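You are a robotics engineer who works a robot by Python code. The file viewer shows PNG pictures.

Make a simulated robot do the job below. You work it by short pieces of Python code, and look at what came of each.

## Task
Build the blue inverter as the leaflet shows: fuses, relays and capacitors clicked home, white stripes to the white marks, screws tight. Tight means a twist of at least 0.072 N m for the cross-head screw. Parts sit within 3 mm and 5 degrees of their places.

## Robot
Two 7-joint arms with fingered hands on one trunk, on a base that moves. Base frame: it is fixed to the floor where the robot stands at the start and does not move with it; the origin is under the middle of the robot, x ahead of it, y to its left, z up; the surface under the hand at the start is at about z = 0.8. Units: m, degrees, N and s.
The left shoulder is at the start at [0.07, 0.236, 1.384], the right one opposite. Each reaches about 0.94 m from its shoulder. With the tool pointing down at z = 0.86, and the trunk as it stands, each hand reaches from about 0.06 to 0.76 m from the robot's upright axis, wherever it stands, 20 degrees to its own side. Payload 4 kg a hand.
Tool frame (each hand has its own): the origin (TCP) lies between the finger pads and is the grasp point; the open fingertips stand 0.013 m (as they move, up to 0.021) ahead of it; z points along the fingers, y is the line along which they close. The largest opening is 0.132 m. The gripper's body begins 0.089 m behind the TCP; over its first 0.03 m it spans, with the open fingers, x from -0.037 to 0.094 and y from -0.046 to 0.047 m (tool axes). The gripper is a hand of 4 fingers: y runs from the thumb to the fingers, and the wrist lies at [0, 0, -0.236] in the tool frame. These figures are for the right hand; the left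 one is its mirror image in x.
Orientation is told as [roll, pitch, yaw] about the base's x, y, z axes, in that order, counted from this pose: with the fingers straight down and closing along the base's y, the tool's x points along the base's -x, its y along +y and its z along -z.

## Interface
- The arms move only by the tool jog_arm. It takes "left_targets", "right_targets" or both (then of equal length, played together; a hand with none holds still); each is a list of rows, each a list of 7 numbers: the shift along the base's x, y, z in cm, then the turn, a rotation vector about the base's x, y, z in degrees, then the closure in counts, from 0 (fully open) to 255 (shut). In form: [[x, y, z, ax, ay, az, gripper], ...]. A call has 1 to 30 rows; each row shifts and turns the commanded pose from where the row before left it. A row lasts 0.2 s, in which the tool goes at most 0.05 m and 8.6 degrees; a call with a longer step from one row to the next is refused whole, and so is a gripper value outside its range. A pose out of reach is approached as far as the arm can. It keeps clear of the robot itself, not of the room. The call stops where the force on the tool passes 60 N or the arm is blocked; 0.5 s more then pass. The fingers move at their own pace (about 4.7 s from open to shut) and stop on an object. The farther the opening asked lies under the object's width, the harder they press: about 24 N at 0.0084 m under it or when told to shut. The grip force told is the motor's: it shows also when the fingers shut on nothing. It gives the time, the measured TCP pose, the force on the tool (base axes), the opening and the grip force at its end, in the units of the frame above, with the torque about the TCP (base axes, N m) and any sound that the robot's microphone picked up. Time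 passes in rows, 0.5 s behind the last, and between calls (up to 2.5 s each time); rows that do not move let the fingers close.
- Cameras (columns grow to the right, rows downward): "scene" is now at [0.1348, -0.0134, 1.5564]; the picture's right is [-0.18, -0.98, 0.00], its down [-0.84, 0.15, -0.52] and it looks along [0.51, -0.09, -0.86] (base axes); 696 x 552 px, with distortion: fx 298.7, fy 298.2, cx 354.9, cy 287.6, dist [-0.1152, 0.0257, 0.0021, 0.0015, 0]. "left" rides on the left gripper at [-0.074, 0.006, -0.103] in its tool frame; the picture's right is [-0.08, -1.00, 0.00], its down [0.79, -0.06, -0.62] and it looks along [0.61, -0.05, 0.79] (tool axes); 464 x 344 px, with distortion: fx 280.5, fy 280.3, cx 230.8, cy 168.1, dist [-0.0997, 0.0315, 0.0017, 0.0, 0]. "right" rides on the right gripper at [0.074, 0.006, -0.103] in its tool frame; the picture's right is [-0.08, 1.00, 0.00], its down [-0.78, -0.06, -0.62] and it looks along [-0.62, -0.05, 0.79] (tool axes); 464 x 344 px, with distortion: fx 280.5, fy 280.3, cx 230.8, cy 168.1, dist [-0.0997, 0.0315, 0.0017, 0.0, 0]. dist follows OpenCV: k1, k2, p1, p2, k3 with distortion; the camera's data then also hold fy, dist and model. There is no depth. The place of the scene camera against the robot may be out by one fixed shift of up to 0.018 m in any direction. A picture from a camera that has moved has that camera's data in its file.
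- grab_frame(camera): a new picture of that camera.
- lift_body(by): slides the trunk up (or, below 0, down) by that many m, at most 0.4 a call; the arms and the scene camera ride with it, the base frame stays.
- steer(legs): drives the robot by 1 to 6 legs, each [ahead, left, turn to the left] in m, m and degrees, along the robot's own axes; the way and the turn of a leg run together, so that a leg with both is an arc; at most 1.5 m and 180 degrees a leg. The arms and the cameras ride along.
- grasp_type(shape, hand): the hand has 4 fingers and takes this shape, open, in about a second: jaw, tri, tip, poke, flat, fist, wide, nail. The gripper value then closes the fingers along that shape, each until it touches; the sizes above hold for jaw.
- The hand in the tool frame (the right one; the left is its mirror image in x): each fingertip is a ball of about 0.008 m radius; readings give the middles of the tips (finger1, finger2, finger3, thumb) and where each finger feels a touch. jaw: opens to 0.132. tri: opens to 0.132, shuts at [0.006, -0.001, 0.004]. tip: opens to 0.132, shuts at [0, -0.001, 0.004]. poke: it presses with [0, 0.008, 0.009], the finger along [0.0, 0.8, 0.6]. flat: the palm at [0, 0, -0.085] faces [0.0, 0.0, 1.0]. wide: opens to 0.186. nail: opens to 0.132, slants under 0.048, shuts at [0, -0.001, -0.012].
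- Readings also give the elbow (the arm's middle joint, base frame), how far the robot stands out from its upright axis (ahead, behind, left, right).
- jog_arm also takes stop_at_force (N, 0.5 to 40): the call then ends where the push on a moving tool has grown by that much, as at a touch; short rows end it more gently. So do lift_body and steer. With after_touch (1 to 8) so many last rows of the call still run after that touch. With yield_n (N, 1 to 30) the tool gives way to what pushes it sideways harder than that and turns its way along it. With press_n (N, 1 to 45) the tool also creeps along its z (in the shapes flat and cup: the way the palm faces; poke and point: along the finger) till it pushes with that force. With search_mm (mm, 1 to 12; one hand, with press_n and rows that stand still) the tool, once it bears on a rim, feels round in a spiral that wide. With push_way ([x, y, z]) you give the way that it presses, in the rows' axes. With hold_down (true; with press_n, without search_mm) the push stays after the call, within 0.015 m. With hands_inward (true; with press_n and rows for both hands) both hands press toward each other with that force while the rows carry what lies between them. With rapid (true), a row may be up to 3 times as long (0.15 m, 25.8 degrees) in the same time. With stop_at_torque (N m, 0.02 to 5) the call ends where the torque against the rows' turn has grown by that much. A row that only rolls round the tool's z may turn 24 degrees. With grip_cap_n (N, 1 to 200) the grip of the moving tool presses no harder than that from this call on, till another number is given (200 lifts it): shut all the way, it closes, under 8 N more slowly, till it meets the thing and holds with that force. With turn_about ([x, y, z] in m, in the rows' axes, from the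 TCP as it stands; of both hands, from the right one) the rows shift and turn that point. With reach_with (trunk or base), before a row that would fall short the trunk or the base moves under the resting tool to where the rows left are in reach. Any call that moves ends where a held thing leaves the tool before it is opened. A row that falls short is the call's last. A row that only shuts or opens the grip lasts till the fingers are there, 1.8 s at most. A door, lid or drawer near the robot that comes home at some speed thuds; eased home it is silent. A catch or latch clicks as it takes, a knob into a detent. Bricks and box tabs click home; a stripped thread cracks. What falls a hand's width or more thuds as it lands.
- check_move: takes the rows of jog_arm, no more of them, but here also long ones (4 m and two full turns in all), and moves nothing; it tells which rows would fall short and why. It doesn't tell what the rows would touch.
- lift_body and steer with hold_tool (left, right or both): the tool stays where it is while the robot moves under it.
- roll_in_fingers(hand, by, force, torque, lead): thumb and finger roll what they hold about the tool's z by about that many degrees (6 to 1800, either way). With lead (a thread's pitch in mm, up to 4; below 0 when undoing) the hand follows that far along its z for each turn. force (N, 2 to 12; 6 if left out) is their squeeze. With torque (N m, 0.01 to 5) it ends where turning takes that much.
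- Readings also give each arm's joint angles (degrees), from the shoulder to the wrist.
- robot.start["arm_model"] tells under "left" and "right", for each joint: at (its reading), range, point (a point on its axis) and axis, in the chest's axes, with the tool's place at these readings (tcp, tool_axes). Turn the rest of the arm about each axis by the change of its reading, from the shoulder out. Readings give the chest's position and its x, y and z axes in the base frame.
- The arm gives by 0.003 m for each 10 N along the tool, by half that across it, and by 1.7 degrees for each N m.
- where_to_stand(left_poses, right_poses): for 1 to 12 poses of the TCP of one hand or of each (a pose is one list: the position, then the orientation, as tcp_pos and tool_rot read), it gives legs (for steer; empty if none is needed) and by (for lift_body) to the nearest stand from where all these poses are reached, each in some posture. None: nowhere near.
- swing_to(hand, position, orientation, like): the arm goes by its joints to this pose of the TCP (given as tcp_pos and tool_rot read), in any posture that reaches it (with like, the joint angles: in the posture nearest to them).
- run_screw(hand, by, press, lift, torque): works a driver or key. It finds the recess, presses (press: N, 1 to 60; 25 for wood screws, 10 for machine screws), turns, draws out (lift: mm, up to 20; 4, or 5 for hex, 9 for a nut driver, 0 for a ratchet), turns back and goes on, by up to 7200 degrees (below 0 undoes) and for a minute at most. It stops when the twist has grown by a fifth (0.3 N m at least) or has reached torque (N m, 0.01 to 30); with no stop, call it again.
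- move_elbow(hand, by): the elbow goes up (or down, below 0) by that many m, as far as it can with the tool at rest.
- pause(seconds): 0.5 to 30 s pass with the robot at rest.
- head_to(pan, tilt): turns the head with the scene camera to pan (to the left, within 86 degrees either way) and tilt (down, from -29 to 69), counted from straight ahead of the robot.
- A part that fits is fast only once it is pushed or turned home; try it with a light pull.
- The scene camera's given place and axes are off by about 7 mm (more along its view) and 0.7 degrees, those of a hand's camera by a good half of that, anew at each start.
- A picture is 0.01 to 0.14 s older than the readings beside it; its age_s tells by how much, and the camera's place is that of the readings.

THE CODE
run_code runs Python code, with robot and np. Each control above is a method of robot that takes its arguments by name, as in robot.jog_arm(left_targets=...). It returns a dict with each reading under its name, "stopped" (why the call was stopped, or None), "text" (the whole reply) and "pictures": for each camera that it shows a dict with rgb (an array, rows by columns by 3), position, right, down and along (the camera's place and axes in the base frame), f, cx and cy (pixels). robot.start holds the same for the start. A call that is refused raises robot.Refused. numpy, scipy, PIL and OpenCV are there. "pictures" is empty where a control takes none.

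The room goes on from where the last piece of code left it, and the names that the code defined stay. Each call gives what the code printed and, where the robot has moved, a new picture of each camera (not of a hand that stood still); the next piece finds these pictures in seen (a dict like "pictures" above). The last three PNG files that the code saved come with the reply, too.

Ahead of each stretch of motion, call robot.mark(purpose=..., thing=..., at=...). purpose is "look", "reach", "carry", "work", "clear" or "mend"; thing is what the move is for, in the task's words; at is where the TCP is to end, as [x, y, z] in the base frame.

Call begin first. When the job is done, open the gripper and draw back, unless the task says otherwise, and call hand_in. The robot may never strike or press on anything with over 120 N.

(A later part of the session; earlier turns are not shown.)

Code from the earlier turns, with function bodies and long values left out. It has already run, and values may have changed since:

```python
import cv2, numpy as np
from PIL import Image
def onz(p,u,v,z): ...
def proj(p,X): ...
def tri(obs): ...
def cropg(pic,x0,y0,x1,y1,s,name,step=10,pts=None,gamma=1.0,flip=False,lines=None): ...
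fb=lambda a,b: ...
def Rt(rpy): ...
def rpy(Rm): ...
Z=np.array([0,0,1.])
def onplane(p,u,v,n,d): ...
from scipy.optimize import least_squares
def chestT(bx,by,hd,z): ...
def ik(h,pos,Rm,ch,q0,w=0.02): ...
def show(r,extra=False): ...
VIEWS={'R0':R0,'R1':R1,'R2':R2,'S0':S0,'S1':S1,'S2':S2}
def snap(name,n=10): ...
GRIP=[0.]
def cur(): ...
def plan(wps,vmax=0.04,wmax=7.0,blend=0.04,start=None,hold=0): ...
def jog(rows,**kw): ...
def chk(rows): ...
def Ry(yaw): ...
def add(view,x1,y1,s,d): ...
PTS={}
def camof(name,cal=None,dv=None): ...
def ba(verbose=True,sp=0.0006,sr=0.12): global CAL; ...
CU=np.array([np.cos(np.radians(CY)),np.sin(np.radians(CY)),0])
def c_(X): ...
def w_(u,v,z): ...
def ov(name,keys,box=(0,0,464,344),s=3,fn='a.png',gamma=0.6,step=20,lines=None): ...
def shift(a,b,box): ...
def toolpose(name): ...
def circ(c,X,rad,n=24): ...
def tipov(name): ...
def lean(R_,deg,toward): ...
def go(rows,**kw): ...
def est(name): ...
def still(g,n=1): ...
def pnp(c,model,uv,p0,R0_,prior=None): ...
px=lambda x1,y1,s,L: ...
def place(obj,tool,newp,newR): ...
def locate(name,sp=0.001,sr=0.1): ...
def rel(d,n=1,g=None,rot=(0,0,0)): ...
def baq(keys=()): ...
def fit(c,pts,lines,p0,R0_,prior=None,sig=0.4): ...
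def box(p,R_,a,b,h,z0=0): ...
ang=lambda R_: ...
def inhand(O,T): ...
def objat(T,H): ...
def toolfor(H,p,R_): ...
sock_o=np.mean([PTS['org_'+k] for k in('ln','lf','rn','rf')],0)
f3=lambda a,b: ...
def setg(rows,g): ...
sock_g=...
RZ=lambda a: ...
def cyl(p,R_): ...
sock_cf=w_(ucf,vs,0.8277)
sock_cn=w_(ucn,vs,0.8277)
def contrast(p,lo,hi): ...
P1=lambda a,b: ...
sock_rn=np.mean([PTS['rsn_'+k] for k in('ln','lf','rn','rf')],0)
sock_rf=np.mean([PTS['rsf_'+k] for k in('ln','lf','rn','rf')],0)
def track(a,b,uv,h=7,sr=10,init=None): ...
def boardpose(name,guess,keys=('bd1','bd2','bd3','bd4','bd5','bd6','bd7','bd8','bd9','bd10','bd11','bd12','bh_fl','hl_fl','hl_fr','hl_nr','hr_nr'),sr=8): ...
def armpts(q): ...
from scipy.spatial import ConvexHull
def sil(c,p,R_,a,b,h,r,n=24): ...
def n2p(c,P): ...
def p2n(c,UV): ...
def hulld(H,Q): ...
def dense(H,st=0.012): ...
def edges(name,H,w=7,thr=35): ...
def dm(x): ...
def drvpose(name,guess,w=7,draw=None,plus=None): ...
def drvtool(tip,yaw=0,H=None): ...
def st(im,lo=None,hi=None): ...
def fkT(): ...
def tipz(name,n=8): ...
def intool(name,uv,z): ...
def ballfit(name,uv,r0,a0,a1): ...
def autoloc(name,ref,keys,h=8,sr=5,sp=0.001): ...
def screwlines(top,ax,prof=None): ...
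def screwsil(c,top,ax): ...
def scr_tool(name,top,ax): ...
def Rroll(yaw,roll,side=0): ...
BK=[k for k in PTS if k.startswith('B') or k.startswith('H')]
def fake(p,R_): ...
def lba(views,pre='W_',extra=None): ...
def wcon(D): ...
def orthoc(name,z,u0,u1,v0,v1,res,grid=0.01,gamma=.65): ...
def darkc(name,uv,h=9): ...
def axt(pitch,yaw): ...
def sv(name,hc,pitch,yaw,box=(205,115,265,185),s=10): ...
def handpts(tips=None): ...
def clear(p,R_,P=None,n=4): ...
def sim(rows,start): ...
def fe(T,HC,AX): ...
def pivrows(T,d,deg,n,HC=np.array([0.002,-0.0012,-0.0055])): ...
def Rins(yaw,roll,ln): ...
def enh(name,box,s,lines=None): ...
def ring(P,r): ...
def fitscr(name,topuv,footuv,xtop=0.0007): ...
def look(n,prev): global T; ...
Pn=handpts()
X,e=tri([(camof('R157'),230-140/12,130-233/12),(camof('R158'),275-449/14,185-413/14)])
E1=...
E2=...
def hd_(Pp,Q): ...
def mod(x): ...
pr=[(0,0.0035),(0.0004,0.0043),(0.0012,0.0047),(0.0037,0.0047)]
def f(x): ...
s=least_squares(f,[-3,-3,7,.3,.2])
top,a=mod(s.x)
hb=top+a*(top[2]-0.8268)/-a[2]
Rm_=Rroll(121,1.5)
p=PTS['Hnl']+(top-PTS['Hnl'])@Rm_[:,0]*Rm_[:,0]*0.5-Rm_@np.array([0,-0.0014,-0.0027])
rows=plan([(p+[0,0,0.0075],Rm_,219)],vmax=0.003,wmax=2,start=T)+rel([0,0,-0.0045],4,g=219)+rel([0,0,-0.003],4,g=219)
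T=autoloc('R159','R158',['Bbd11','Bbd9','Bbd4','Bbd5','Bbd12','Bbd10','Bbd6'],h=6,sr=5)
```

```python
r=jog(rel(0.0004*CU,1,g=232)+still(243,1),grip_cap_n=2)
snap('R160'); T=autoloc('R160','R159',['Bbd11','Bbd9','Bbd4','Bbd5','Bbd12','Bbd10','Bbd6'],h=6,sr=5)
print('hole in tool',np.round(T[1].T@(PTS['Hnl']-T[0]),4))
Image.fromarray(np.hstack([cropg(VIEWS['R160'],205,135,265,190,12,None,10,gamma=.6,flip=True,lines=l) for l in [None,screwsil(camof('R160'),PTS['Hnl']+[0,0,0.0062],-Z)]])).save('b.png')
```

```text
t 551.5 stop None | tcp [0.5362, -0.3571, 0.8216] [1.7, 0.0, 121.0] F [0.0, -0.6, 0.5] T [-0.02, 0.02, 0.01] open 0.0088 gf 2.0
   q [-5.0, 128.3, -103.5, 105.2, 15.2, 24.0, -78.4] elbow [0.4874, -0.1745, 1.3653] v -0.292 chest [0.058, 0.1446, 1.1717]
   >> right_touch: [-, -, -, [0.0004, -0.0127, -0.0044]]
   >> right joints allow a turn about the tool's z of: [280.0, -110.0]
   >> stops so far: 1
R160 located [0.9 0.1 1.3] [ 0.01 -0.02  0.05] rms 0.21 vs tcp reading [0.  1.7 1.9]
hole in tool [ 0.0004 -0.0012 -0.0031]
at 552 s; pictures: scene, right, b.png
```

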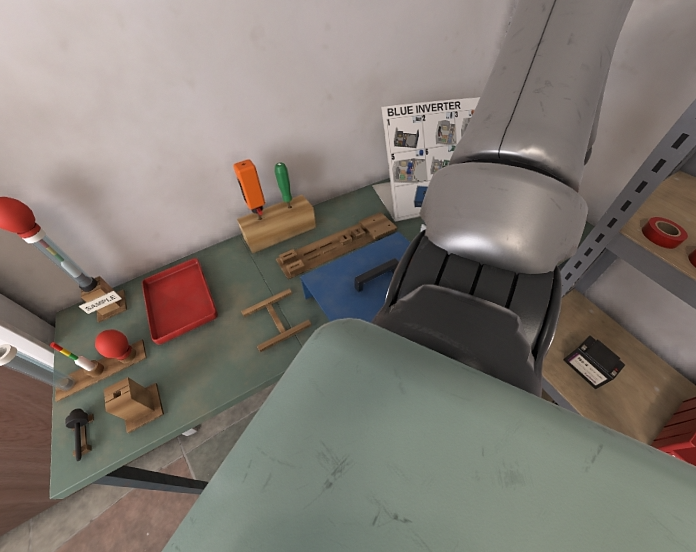

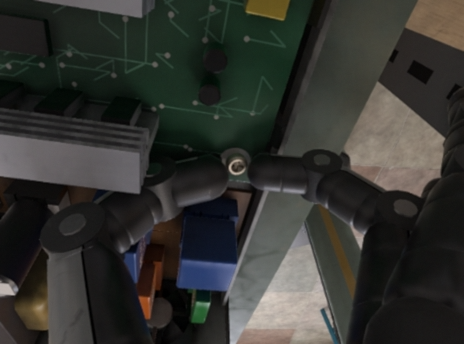

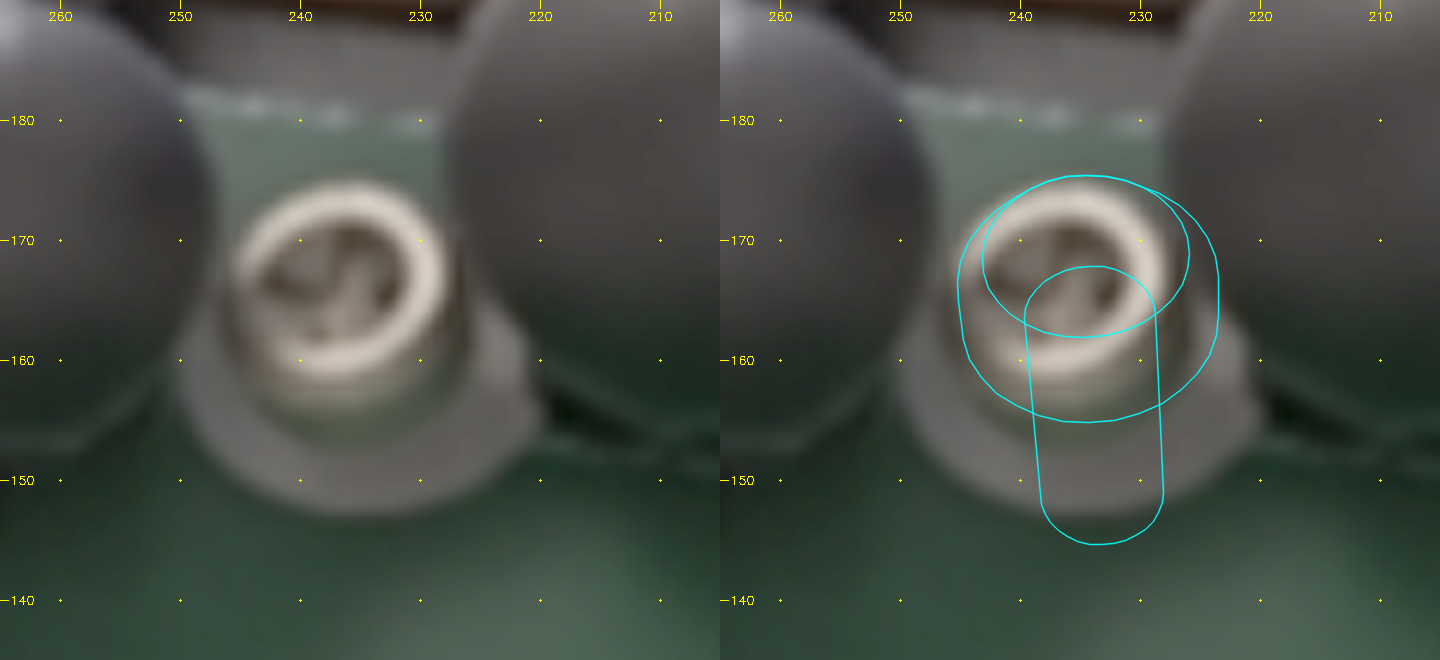

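```python
T=toolpose('R160')
r=jog(rel(-T[1][:,1]*0.0009+[0,0,0.0006],3))
snap('R161')
if not r['stopped']: r=jog(still(228,1))
snap('R162'); KN2=['Bbd11','Bbd9','Bbd4','Bbd5','Bbd12','Bbd10','Bbd6']; autoloc('R161','R160',KN2,h=6); T=autoloc('R162','R160',KN2,h=6)
Image.fromarray(np.vstack([np.hstack([cropg(VIEWS[n],205,135,265,190,11,None,10,gamma=.6,flip=True,lines=l) for l in [None,screwsil(camof(n),PTS['Hnl']+[0,0,0.0062],-Z)]]) for n in ['R161','R162']])).save('b.png')
```

```text
t 552.4 stop None | tcp [0.536, -0.3555, 0.8235] [1.7, 0.0, 121.0] F [0.2, -0.6, -0.7] T [-0.01, 0.01, 0.0] open 0.0071 gf 1.8
   q [-5.1, 128.5, -103.3, 105.3, 15.1, 24.0, -78.4] elbow [0.4858, -0.1716, 1.3636] v -0.289 chest [0.0581, 0.1445, 1.1717]
   >> right_touch: [-, [0.0022, 0.0036, -0.0094], -, [0.0017, -0.0042, -0.01]]
   >> right joints allow a turn about the tool's z of: [280.0, -110.0]
   >> stops so far: 1
t 553.9 stop None | tcp [0.5361, -0.3557, 0.8236] [1.7, 0.0, 121.0] F [0.2, -0.3, 0.6] T [0.02, -0.02, -0.02] open 0.0138 gf 0.0
   q [-5.1, 128.5, -103.3, 105.3, 15.1, 24.0, -78.4] elbow [0.4858, -0.1716, 1.3636] v -0.289 chest [0.0581, 0.1446, 1.1717]
   >> right_mean force: [-0.01, -0.11, 0.37]
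   >> right joints allow a turn about the tool's z of: [280.0, -110.0]
   >> stops so far: 1
R161 located [ 1.  -0.3  0.5] [-0.01 -0.02  0.04] rms 0.21 vs tcp reading [0.4 1.1 0.7]
R162 located [ 1.  -0.3  0.4] [-0.01 -0.02  0.05] rms 0.22 vs tcp reading [0.4 1.1 0.7]
at 554 s; pictures: scene, right, b.png
```

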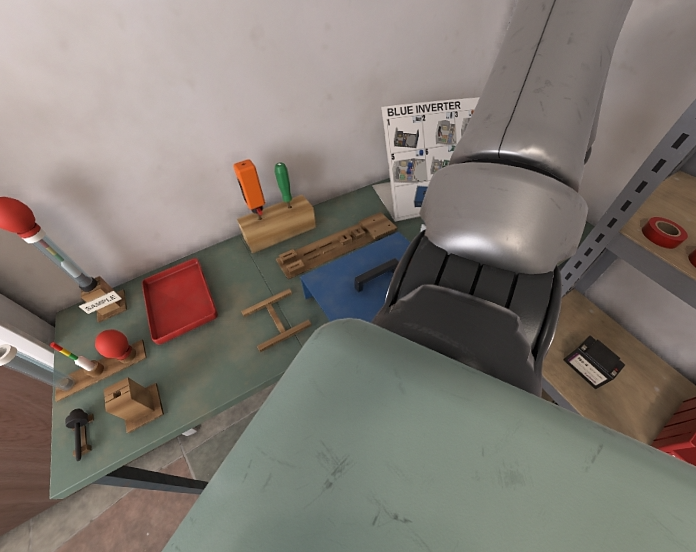

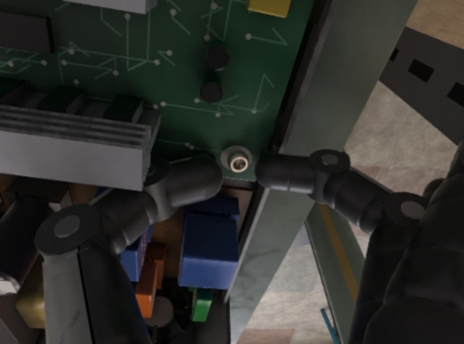

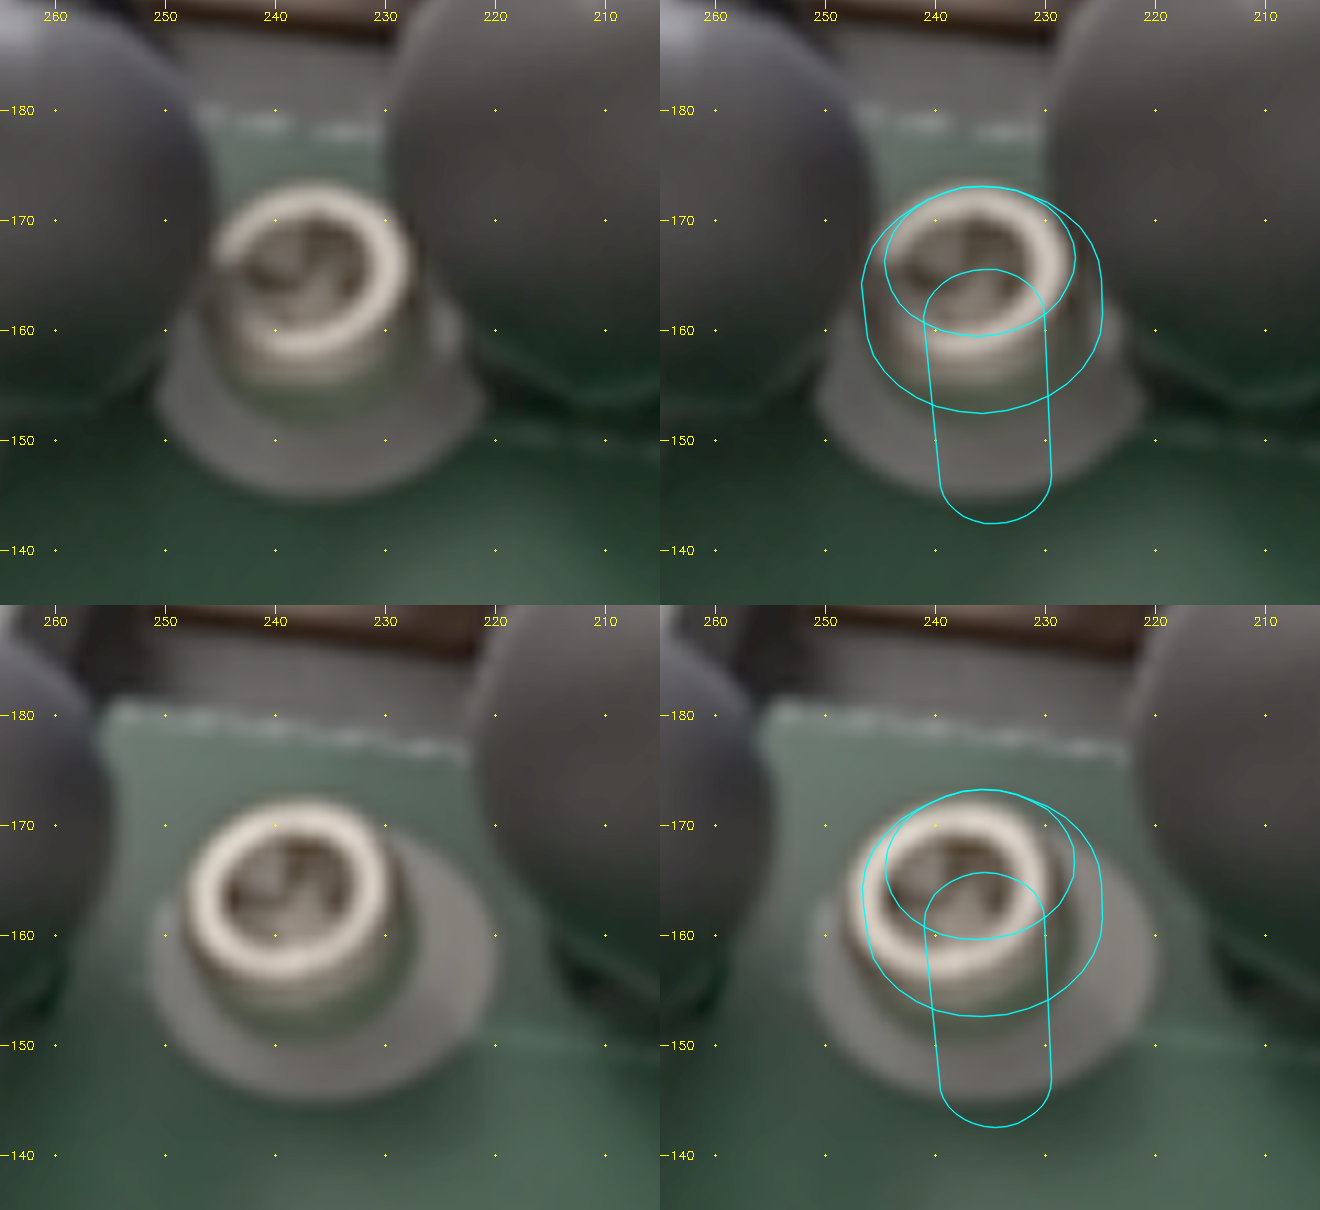

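```python
snap('R163'); T=autoloc('R163','R160',KN2,h=6)
Image.fromarray(np.hstack([cropg(VIEWS[n],205,135,265,190,11,None,10,gamma=.6,flip=True,lines=l) for n,l in [('R162',None),('R163',None),('R163',screwsil(camof('R163'),PTS['Hnl']+[0,0,0.0062],-Z))]])).save('b.png')
Image.fromarray(np.hstack([cropg(VIEWS[n],*bx_,11,None,10,gamma=.6,flip=True,lines=screwsil(camof(n),PTS['Hfl']+[0,0,0.0062],-Z)) for n,bx_ in [('R117',(205,130,255,180)),('R118',(190,110,240,160)),('R125',(213,185,263,235))]])).save('a.png')
```

```text
R163 located [ 1.  -0.3  0.4] [-0.01 -0.02  0.05] rms 0.22 vs tcp reading [0.4 1.1 0.7]
at 554 s; pictures: b.png, a.png
```

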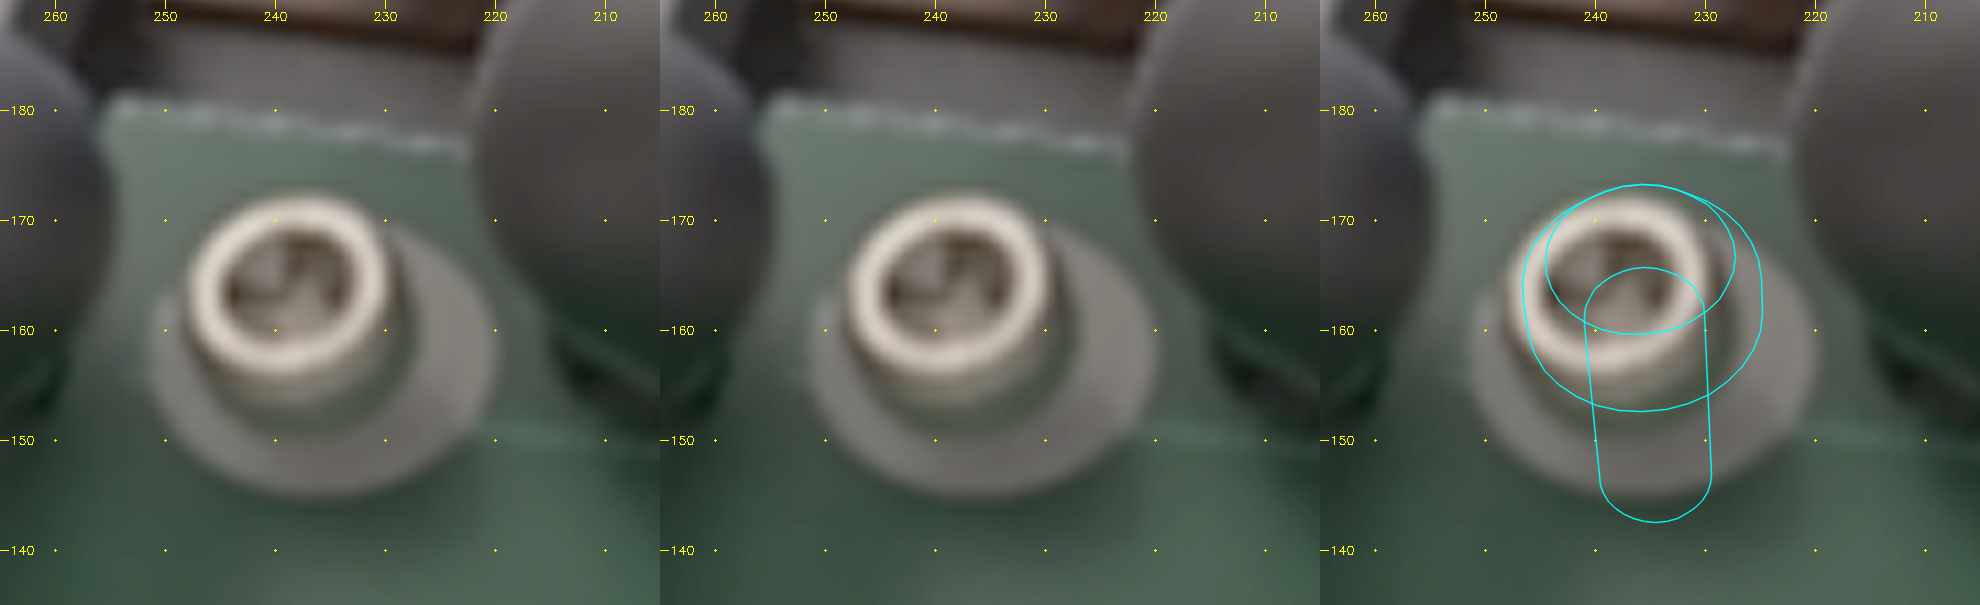

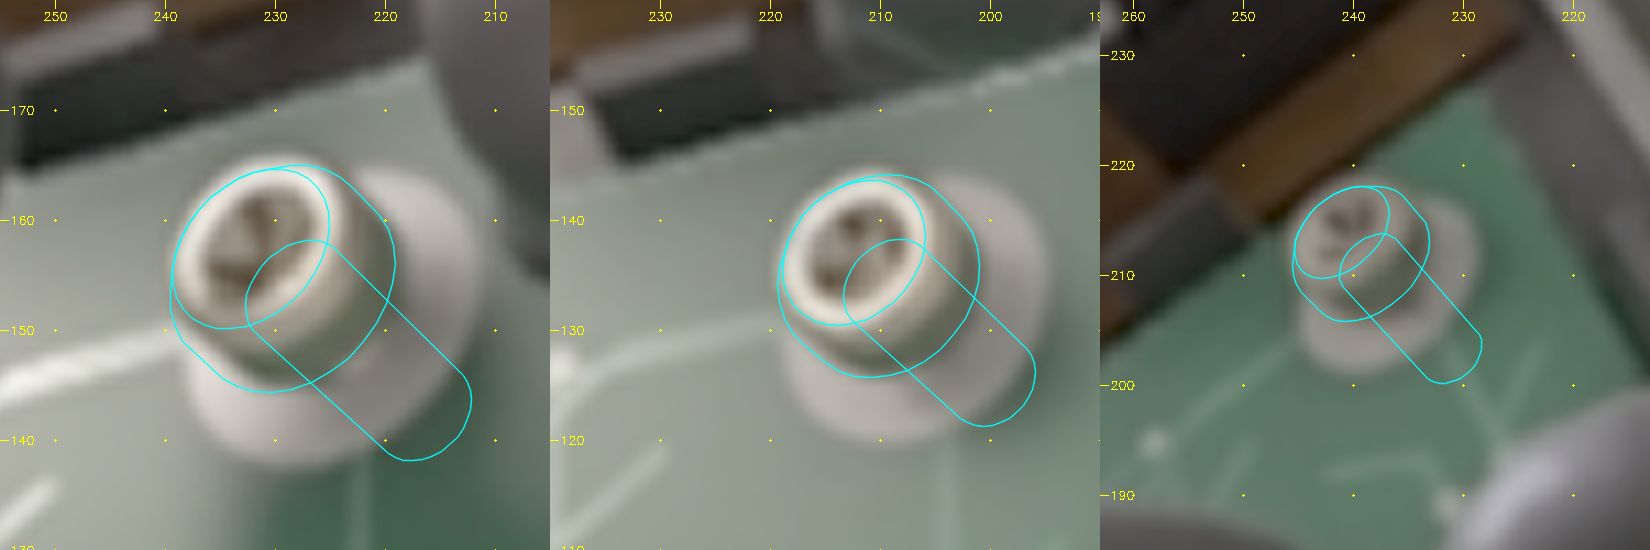

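```python
robot.mark(purpose='work',thing='third screw: start it in its thread by hand',at=[float(x) for x in cur()[0]])
r=robot.roll_in_fingers(hand='right',by=360,force=3,lead=0.6); show(r)
snap('R164'); T=autoloc('R164','R160',KN2,h=6); print('hole in tool',np.round(T[1].T@(PTS['Hnl']-T[0]),4))
Image.fromarray(np.hstack([cropg(VIEWS[n],205,135,265,190,11,None,10,gamma=.6,flip=True,lines=l) for n,l in [('R164',None),('R164',screwsil(camof('R164'),PTS['Hnl']+[0,0,0.0062],-Z))]])).save('b.png')
```

```text
t 585.4 stop it turns too hard, or the strokes slip, at about 0.78 N m | tcp [0.5222, -0.3346, 0.8312] [-3.6, 6.9, 43.5] F [-0.2, -0.7, -0.8] T [0.02, 0.03, -0.02] open 0.03 gf 0.0
   q [5.1, 134.8, -98.4, 114.7, -5.9, 15.7, -6.4] elbow [0.445, -0.1826, 1.3956] v -0.290 chest [0.0579, 0.1446, 1.1717]
   >> right_mean force: [-0.71, -0.54, 0.02]
   >> stops so far: 1
   >> fingers rolled: 55.0
   >> strokes: 4
   >> stopped: it turns too hard, or the strokes slip, at about 0.78 N m
skip Bbd11 0.83
skip Bbd9 0.76
skip Bbd4 0.62
skip Bbd5 0.7
skip Bbd12 0.84
skip Bbd10 -0.07
skip Bbd6 0.59
Traceback (most recent call last):
  File "code151", line 10, in autoloc
    return locate(name,sp=sp)
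  File "code28", line 5, in locate
    s=least_squares(f,np.zeros(6),x_scale=0.001,loss='soft_l1',f_scale=2); DV[name]=s.x
  File "code28", line 4, in <lambda>
    f=lambda d:np.r_[(proj(camof(name,None,d),X)-uv).ravel()/0.4,d[:3]/sp,d[3:]/np.radians(sr)]
                      ~~~~^^^^^^^^^^^^^^^^^^^^^^
  File "code2", line 13, in proj
    X=np.atleast_2d(np.array(X,float)); c=(X-p['position'])@Rc(p)
                                           ~^~~~~~~~~~~~~~
ValueError: operands could not be broadcast together with shapes (1,0) (3,)
at 585 s; pictures: scene, right
```

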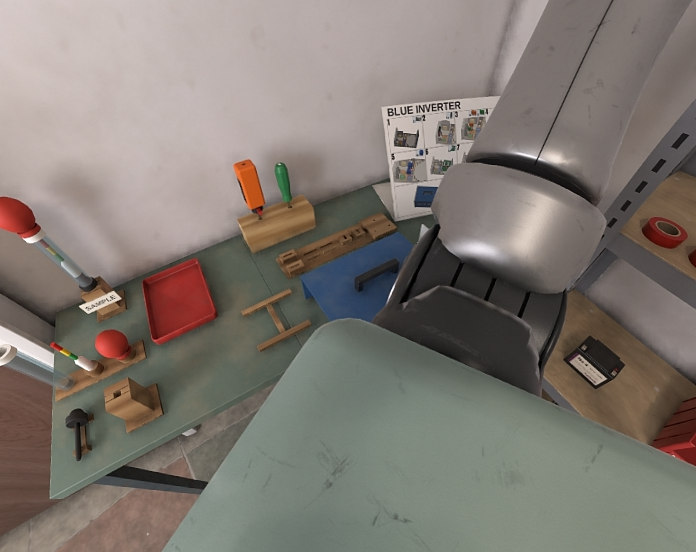

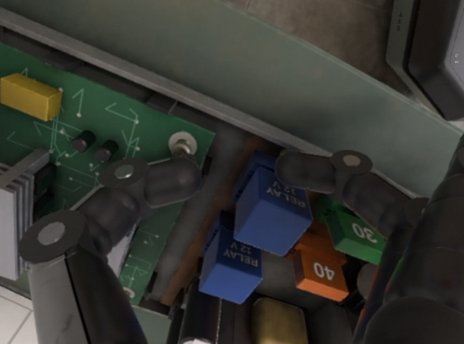

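```python
print(r['text'])
ov('R164',BK+[w_(0.415,-0.4505,0.853),w_(0.415,-0.424,0.853),w_(0.441,-0.4505,0.853),w_(0.46,-0.424,0.853),w_(0.486,-0.424,0.853)],s=3,fn='a.png')
cropg(VIEWS['R164'],150,115,230,185,12,'b.png',10,gamma=.6,flip=True)
print(np.round(c_(est('R164')[0]),4),clear(*est('R164'),n=8))
```

```text
time: 585.4
left_tcp_pos: [0.0266, 0.7702, 0.8541]
left_tool_rot: [0.0, 0.1, 44.8]
left_force: [0.8, 0.2, 0.6]
left_mean force: [0.12, -0.53, -0.08]
left_ft_torque: [-0.01, -0.02, 0.03]
left_opening: 0.1318
left_grip_force: 0.0
left_shape: jaw
left_fingertips: [[-0.0238, 0.0734, 0.0054], [0.0009, 0.0732, 0.0053], [0.023, 0.0736, 0.005], [-0.0006, -0.0756, 0.0043]]
left_joint angles: [-29.2, 118.0, 7.6, 113.1, -58.3, 13.2, -144.0]
left_elbow: [-0.1975, 0.6522, 1.302]
right_tcp_pos: [0.5222, -0.3346, 0.8312]
right_tool_rot: [-3.6, 6.9, 43.5]
right_force: [-0.2, -0.7, -0.8]
right_mean force: [-0.71, -0.54, 0.02]
right_ft_torque: [0.02, 0.03, -0.02]
right_opening: 0.03
right_grip_force: 0.0
right_shape: nail
right_fingertips: [[0.0235, 0.1018, -0.0122], [-0.0003, 0.0235, -0.0097], [-0.0237, 0.1027, -0.012], [0.0, -0.0253, -0.0124]]
right_joint angles: [5.1, 134.8, -98.4, 114.7, -5.9, 15.7, -6.4]
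right_elbow: [0.445, -0.1826, 1.3956]
trunk travel left (down, up): [-0.651, 0.289]
robot x, y, heading: [0.0582, 0.1429, 45.1]
stands out: [0.521, 0.288, 0.622, 0.741]
chest position: [0.0579, 0.1446, 1.1717]
chest axes: [[0.7076, 0.7066, -0.0014], [-0.7066, 0.7076, 0.0003], [0.0012, 0.0007, 1.0]]
head pan, tilt: [-62.0, 52.0]
stops so far: 1
fingers rolled: 55.0
strokes: 4
stopped: it turns too hard, or the strokes slip, at about 0.78 N m
[ 0.4138 -0.4617  0.8328] [('f2', 'relays', np.float64(2.8)), ('f3', 'fuses', np.float64(3.5)), ('f3p', 'fuses', np.float64(6.9)), ('thm', 'smallc', np.float64(7.0)), ('f2m', 'fuses', np.float64(7.1)), ('thm', 'hsl', np.float64(7.3)), ('f2m', 'relays', np.float64(8.7)), ('th', 'smallc', np.float64(9.0))]
at 585 s; pictures: a.png, b.png
```

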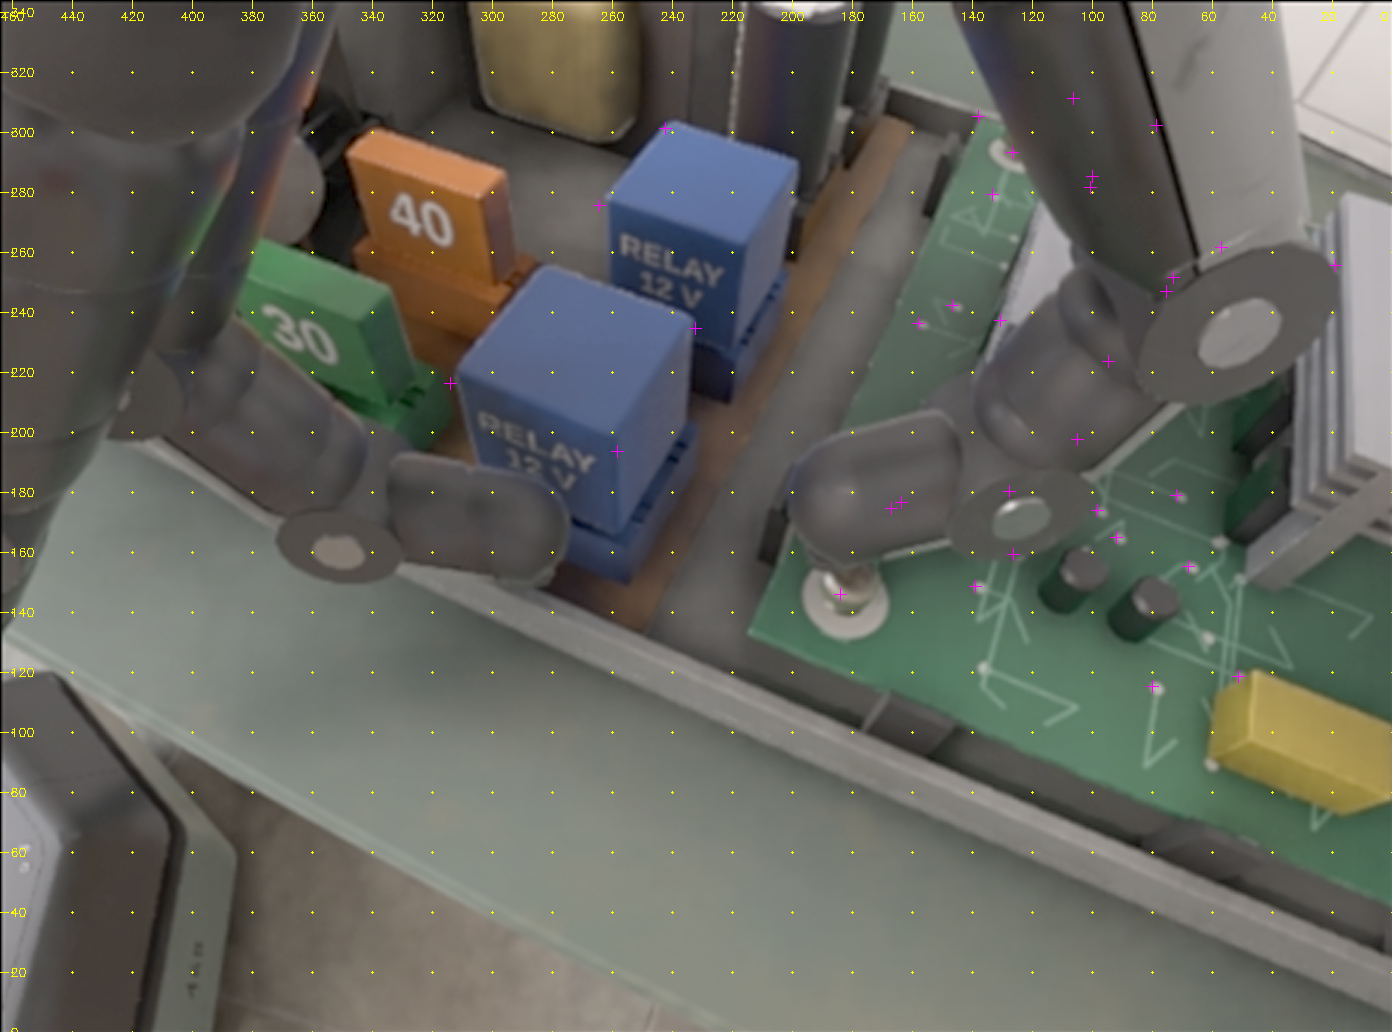

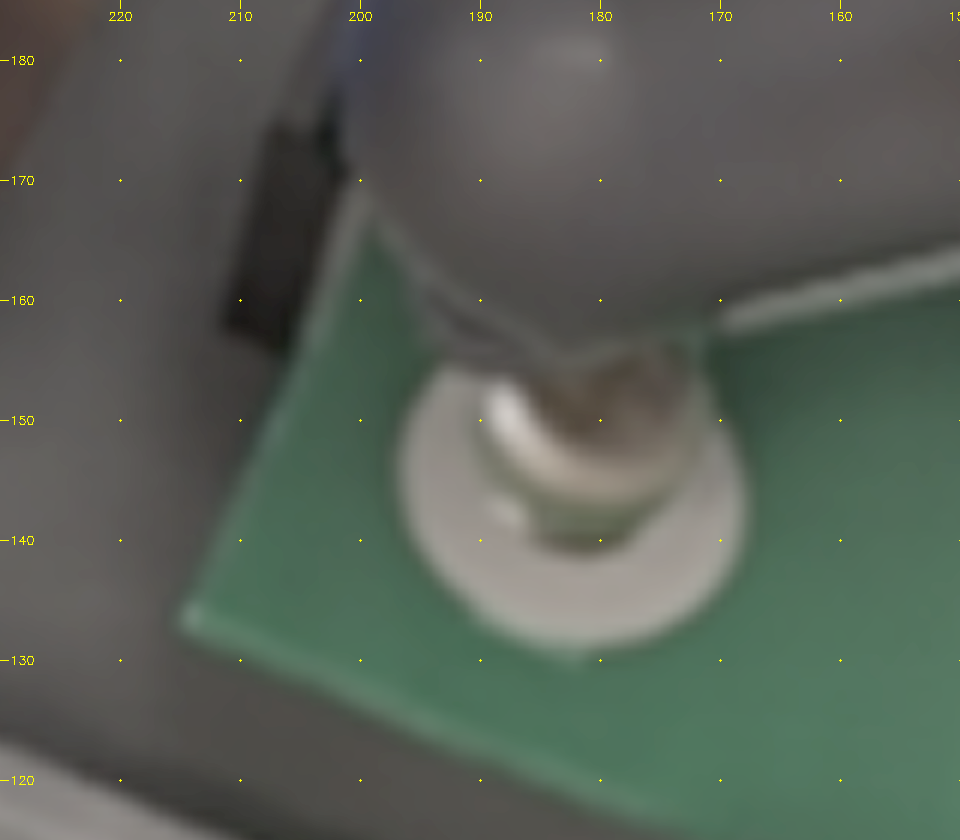

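```python
add('R164',464,344,3,{'Bbd11':(981,589),'Bbd4':(1102,513),'Bbd5':(1121,540),'Bbd6':(1193,569),'Bbd12':(1157,689),'Bbd7':(1181,497),'Bbd14':(923,326),'Bbd13':(957,307),'Bq0':(997,197)})
T=locate('R164',sp=0.002)
Image.fromarray(np.hstack([cropg(VIEWS['R164'],155,120,215,175,11,None,10,gamma=.6,flip=True,lines=l) for l in [None,screwsil(camof('R164'),PTS['Hnl']+[0,0,0.0062],-Z)]])).save('b.png')
c=camof('R164')
for nm,pp_ in [('near relay',[(458,370),(543,265),(695,322),(627,437)]),('far relay',[(608,198),(674,120),(798,160),(745,245)])]: print(nm,[np.round(c_(onz(c,464-a/3,344-b/3,0.853))[:2],4).tolist() for a,b in pp_])
robot.mark(purpose='clear',thing='chassis, after the wrist turn',at=[float(x) for x in w_(0.46,-0.46,0.95)])
rows=plan([(T[0]+[0,0,0.045],None,None),(w_(0.445,-0.46,0.945),Ry(30),None)],vmax=0.02,wmax=5,blend=0.015,start=T); print([(clear(p_,R_,n=1)[0]) for p_,R_ in sim(rows,T)])
GRIP[0]=197; r=go(setg(rows,197))
snap('R165'); ov('R165',BK,s=3,fn='a.png')
```

```text
R164 located [-0.4  1.   0.4] [-0.    0.02  0.02] rms 0.15 vs tcp reading [-0.8  0.9  3.1]
near relay [[0.4178, -0.4222], [0.4427, -0.4219], [0.4424, -0.4487], [0.4179, -0.4494]]
far relay [[0.4627, -0.4231], [0.4896, -0.423], [0.4895, -0.4482], [0.4627, -0.4487]]
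[('f2', 'relays', np.float64(3.4)), ('f2', 'relays', np.float64(7.7)), ('f3', 'lwall', np.float64(10.4)), ('f3', 'lwall', np.float64(6.6)), ('f3', 'lwall', np.float64(13.0)), ('f3', 'lwall', np.float64(29.9)), ('cam', 'post', np.float64(40.4)), ('cam', 'post', np.float64(41.3))]
t 587.5 stop None | tcp [0.551, -0.3263, 0.9443] [0.0, 0.1, 30.1] F [0.0, 0.6, 0.1] T [0.05, -0.01, -0.02] open 0.03 gf 0.1
   q [-6.3, 146.7, -101.5, 111.4, 15.4, 36.1, 14.2] elbow [0.4443, -0.1072, 1.4427] v -0.216 chest [0.0594, 0.1444, 1.1722]
   >> right joints allow a turn about the tool's z of: [150.0, -200.0]
   >> stops so far: 1
at 587 s; pictures: scene, right, b.png, a.png
```

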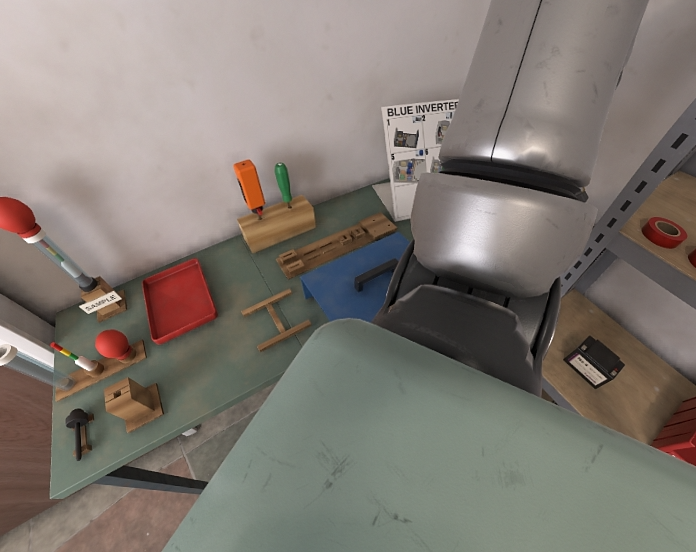

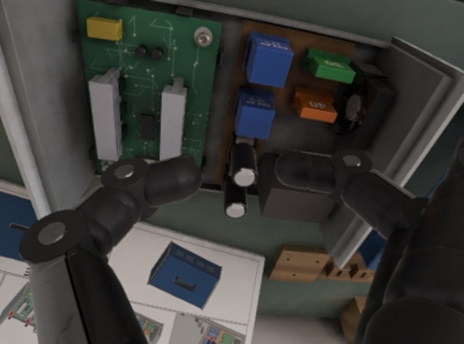

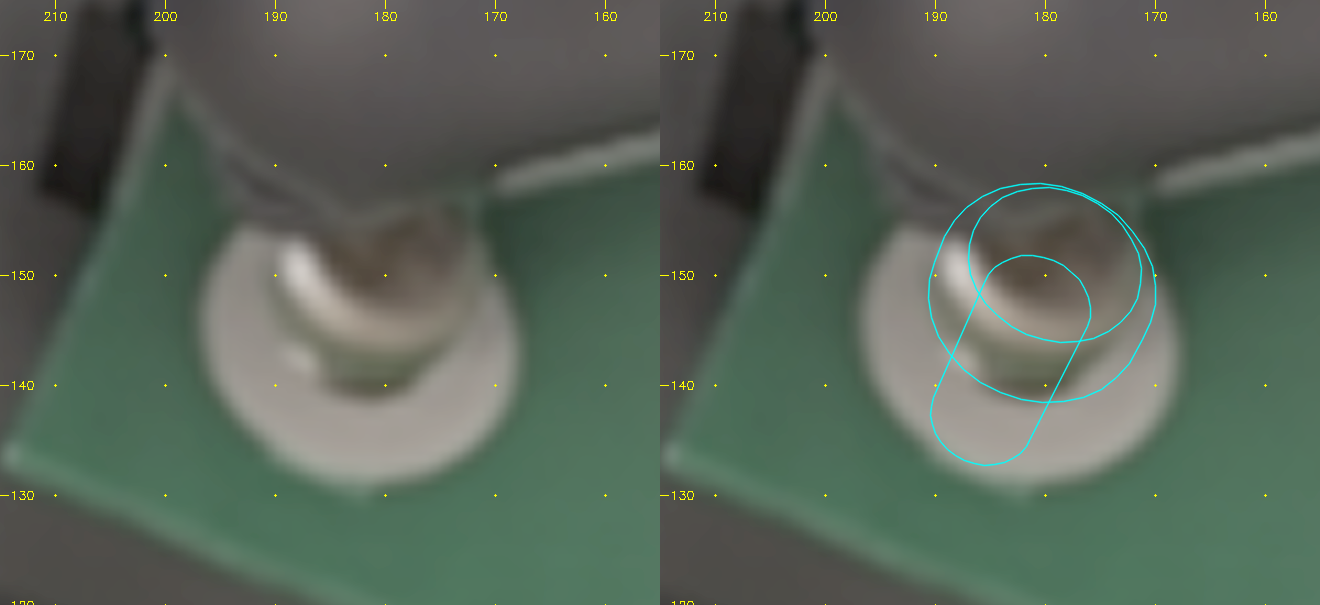

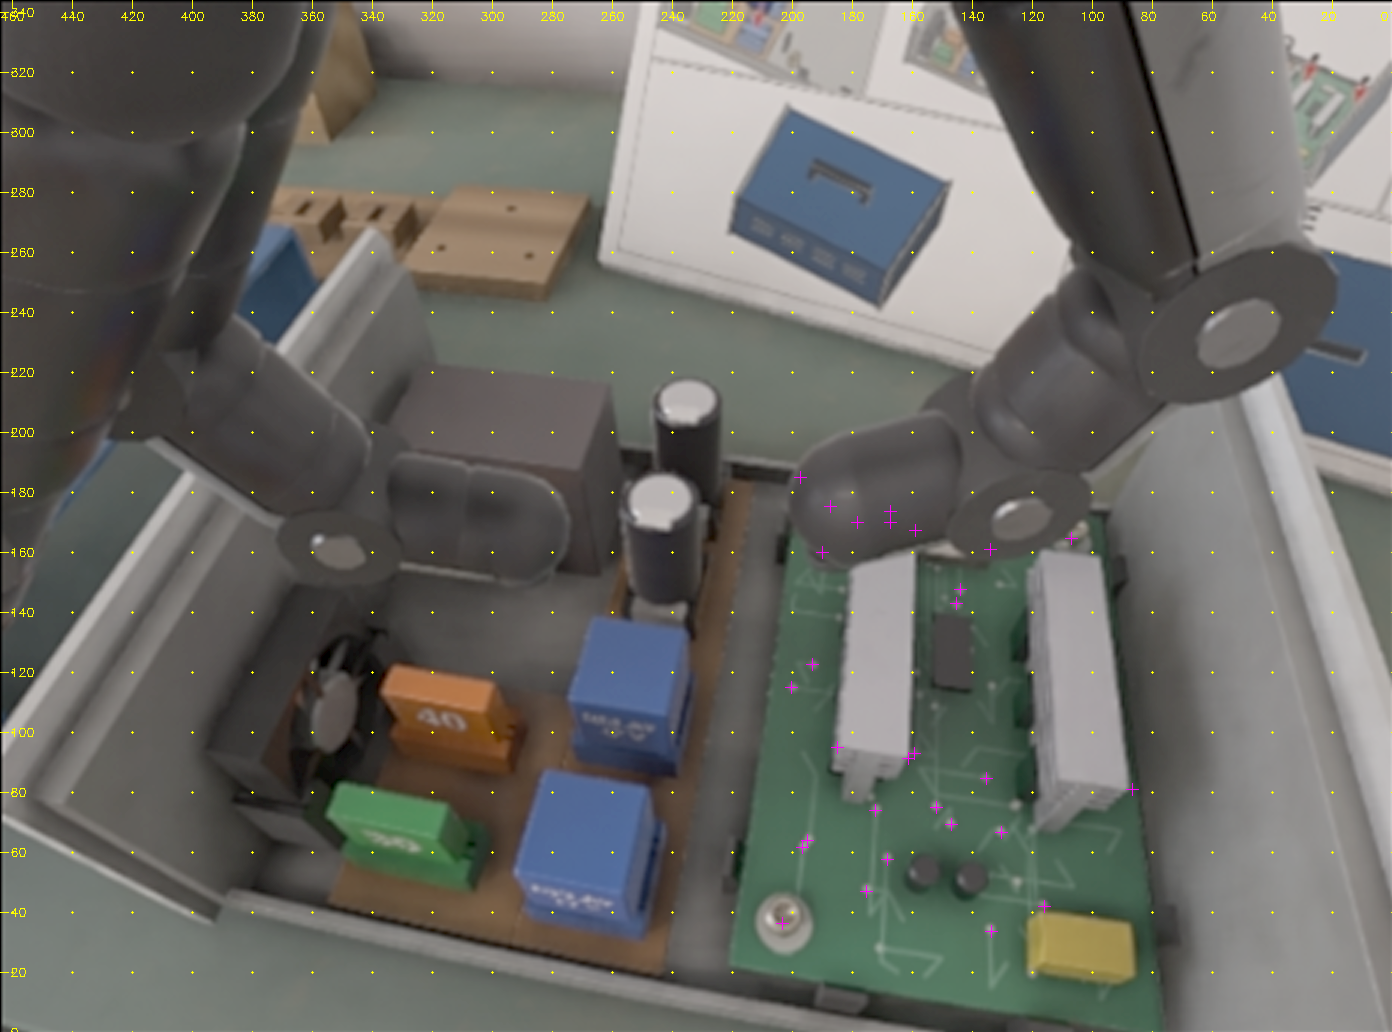

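```python
add('R165',464,344,3,{'Bbd11':(869,889),'Bbd3':(887,857),'Bbd9':(877,809),'Bbd4':(936,806),'Bbd5':(951,823),'Bbd6':(1002,830),'Bbd12':(991,929),'Bbd7':(987,778),'Bbd14':(794,688),'Bbd13':(813,665),'Bhl_nl':(837,747),'Bhl_nr':(912,752),'Bhr_nr':(1131,788)})
T=locate('R165',sp=0.002)
def tr(a,b): 
    X,e=tri([(camof('R164'),464-a[0]/3,344-a[1]/3),(camof('R165'),464-b[0]/3,344-b[1]/3)]); return np.round(c_(X),4).tolist()
print('near relay',tr((458,370),(516,847)),tr((543,265),(545,770)),tr((695,322),(650,782)),tr((627,437),(633,863)))
print('far relay',tr((608,198),(570,680)),tr((674,120),(595,617)),tr((798,160),(688,624)))
print('orange',tr((348,145),(381,683)),tr((370,127),(393,664)),tr((505,168),(495,679)))
print([np.round(c_(x),4) for x in(sock_rn,sock_rf,sock_o,sock_g,sock_cn,sock_cf)])
for k in PTS:
    X=c_(PTS[k])
    if 0.39<X[0]<0.59 and -0.47<X[1]<-0.33 and X[2]>0.835: print(k,np.round(X,4))
Image.fromarray(np.hstack([cropg(VIEWS['R165'],185,18,221,54,16,None,10,gamma=.6,flip=True,lines=l) for l in [None,screwsil(camof('R165'),PTS['Hnl']+[0,0,0.0062],-Z)]])).save('b.png')
Image.fromarray(np.hstack([orthoc(n,0.8548,0.40,0.58,-0.47,-0.34,0.0002) for n in ['R112','R157','R165']])).save('a.png')
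```

```text
R165 located [-1.2  0.2  1.6] [ 0.03 -0.03 -0.02] rms 0.47 vs tcp reading [-0.9  2.9  0.7]
near relay [0.423, -0.4189, 0.8465] [0.4406, -0.4234, 0.8552] [0.4436, -0.4484, 0.8518] [0.426, -0.4465, 0.842]
far relay [0.4686, -0.4206, 0.8482] [0.4845, -0.425, 0.8564] [0.4879, -0.4492, 0.8542]
orange [0.4572, -0.372, 0.8506] [0.4628, -0.3734, 0.8516] [0.4638, -0.402, 0.8513]
[array([ 0.4285, -0.4373,  0.8287]), array([ 0.4736, -0.4371,  0.8285]), array([ 0.4598, -0.3883,  0.8275]), array([ 0.4258, -0.3882,  0.8272]), array([ 0.5183, -0.4371,  0.829 ]), array([ 0.5579, -0.4371,  0.829 ])]
tr_fl [ 0.5625 -0.3486  0.8681]
tr_fr [ 0.5598 -0.4116  0.8705]
tr_nl [ 0.5253 -0.3487  0.8686]
tr_nr [ 0.5253 -0.4114  0.8675]
wl_top_far [ 0.5859 -0.3305  0.9018]
wl_top_near [ 0.3968 -0.33    0.9018]
grille [ 0.4516 -0.3424  0.8382]
iw_top [ 0.4014 -0.3419  0.8928]
sl_f [ 0.4796 -0.343   0.8411]
sl_n [ 0.4236 -0.3417  0.8376]
at 587 s; pictures: b.png, a.png
```

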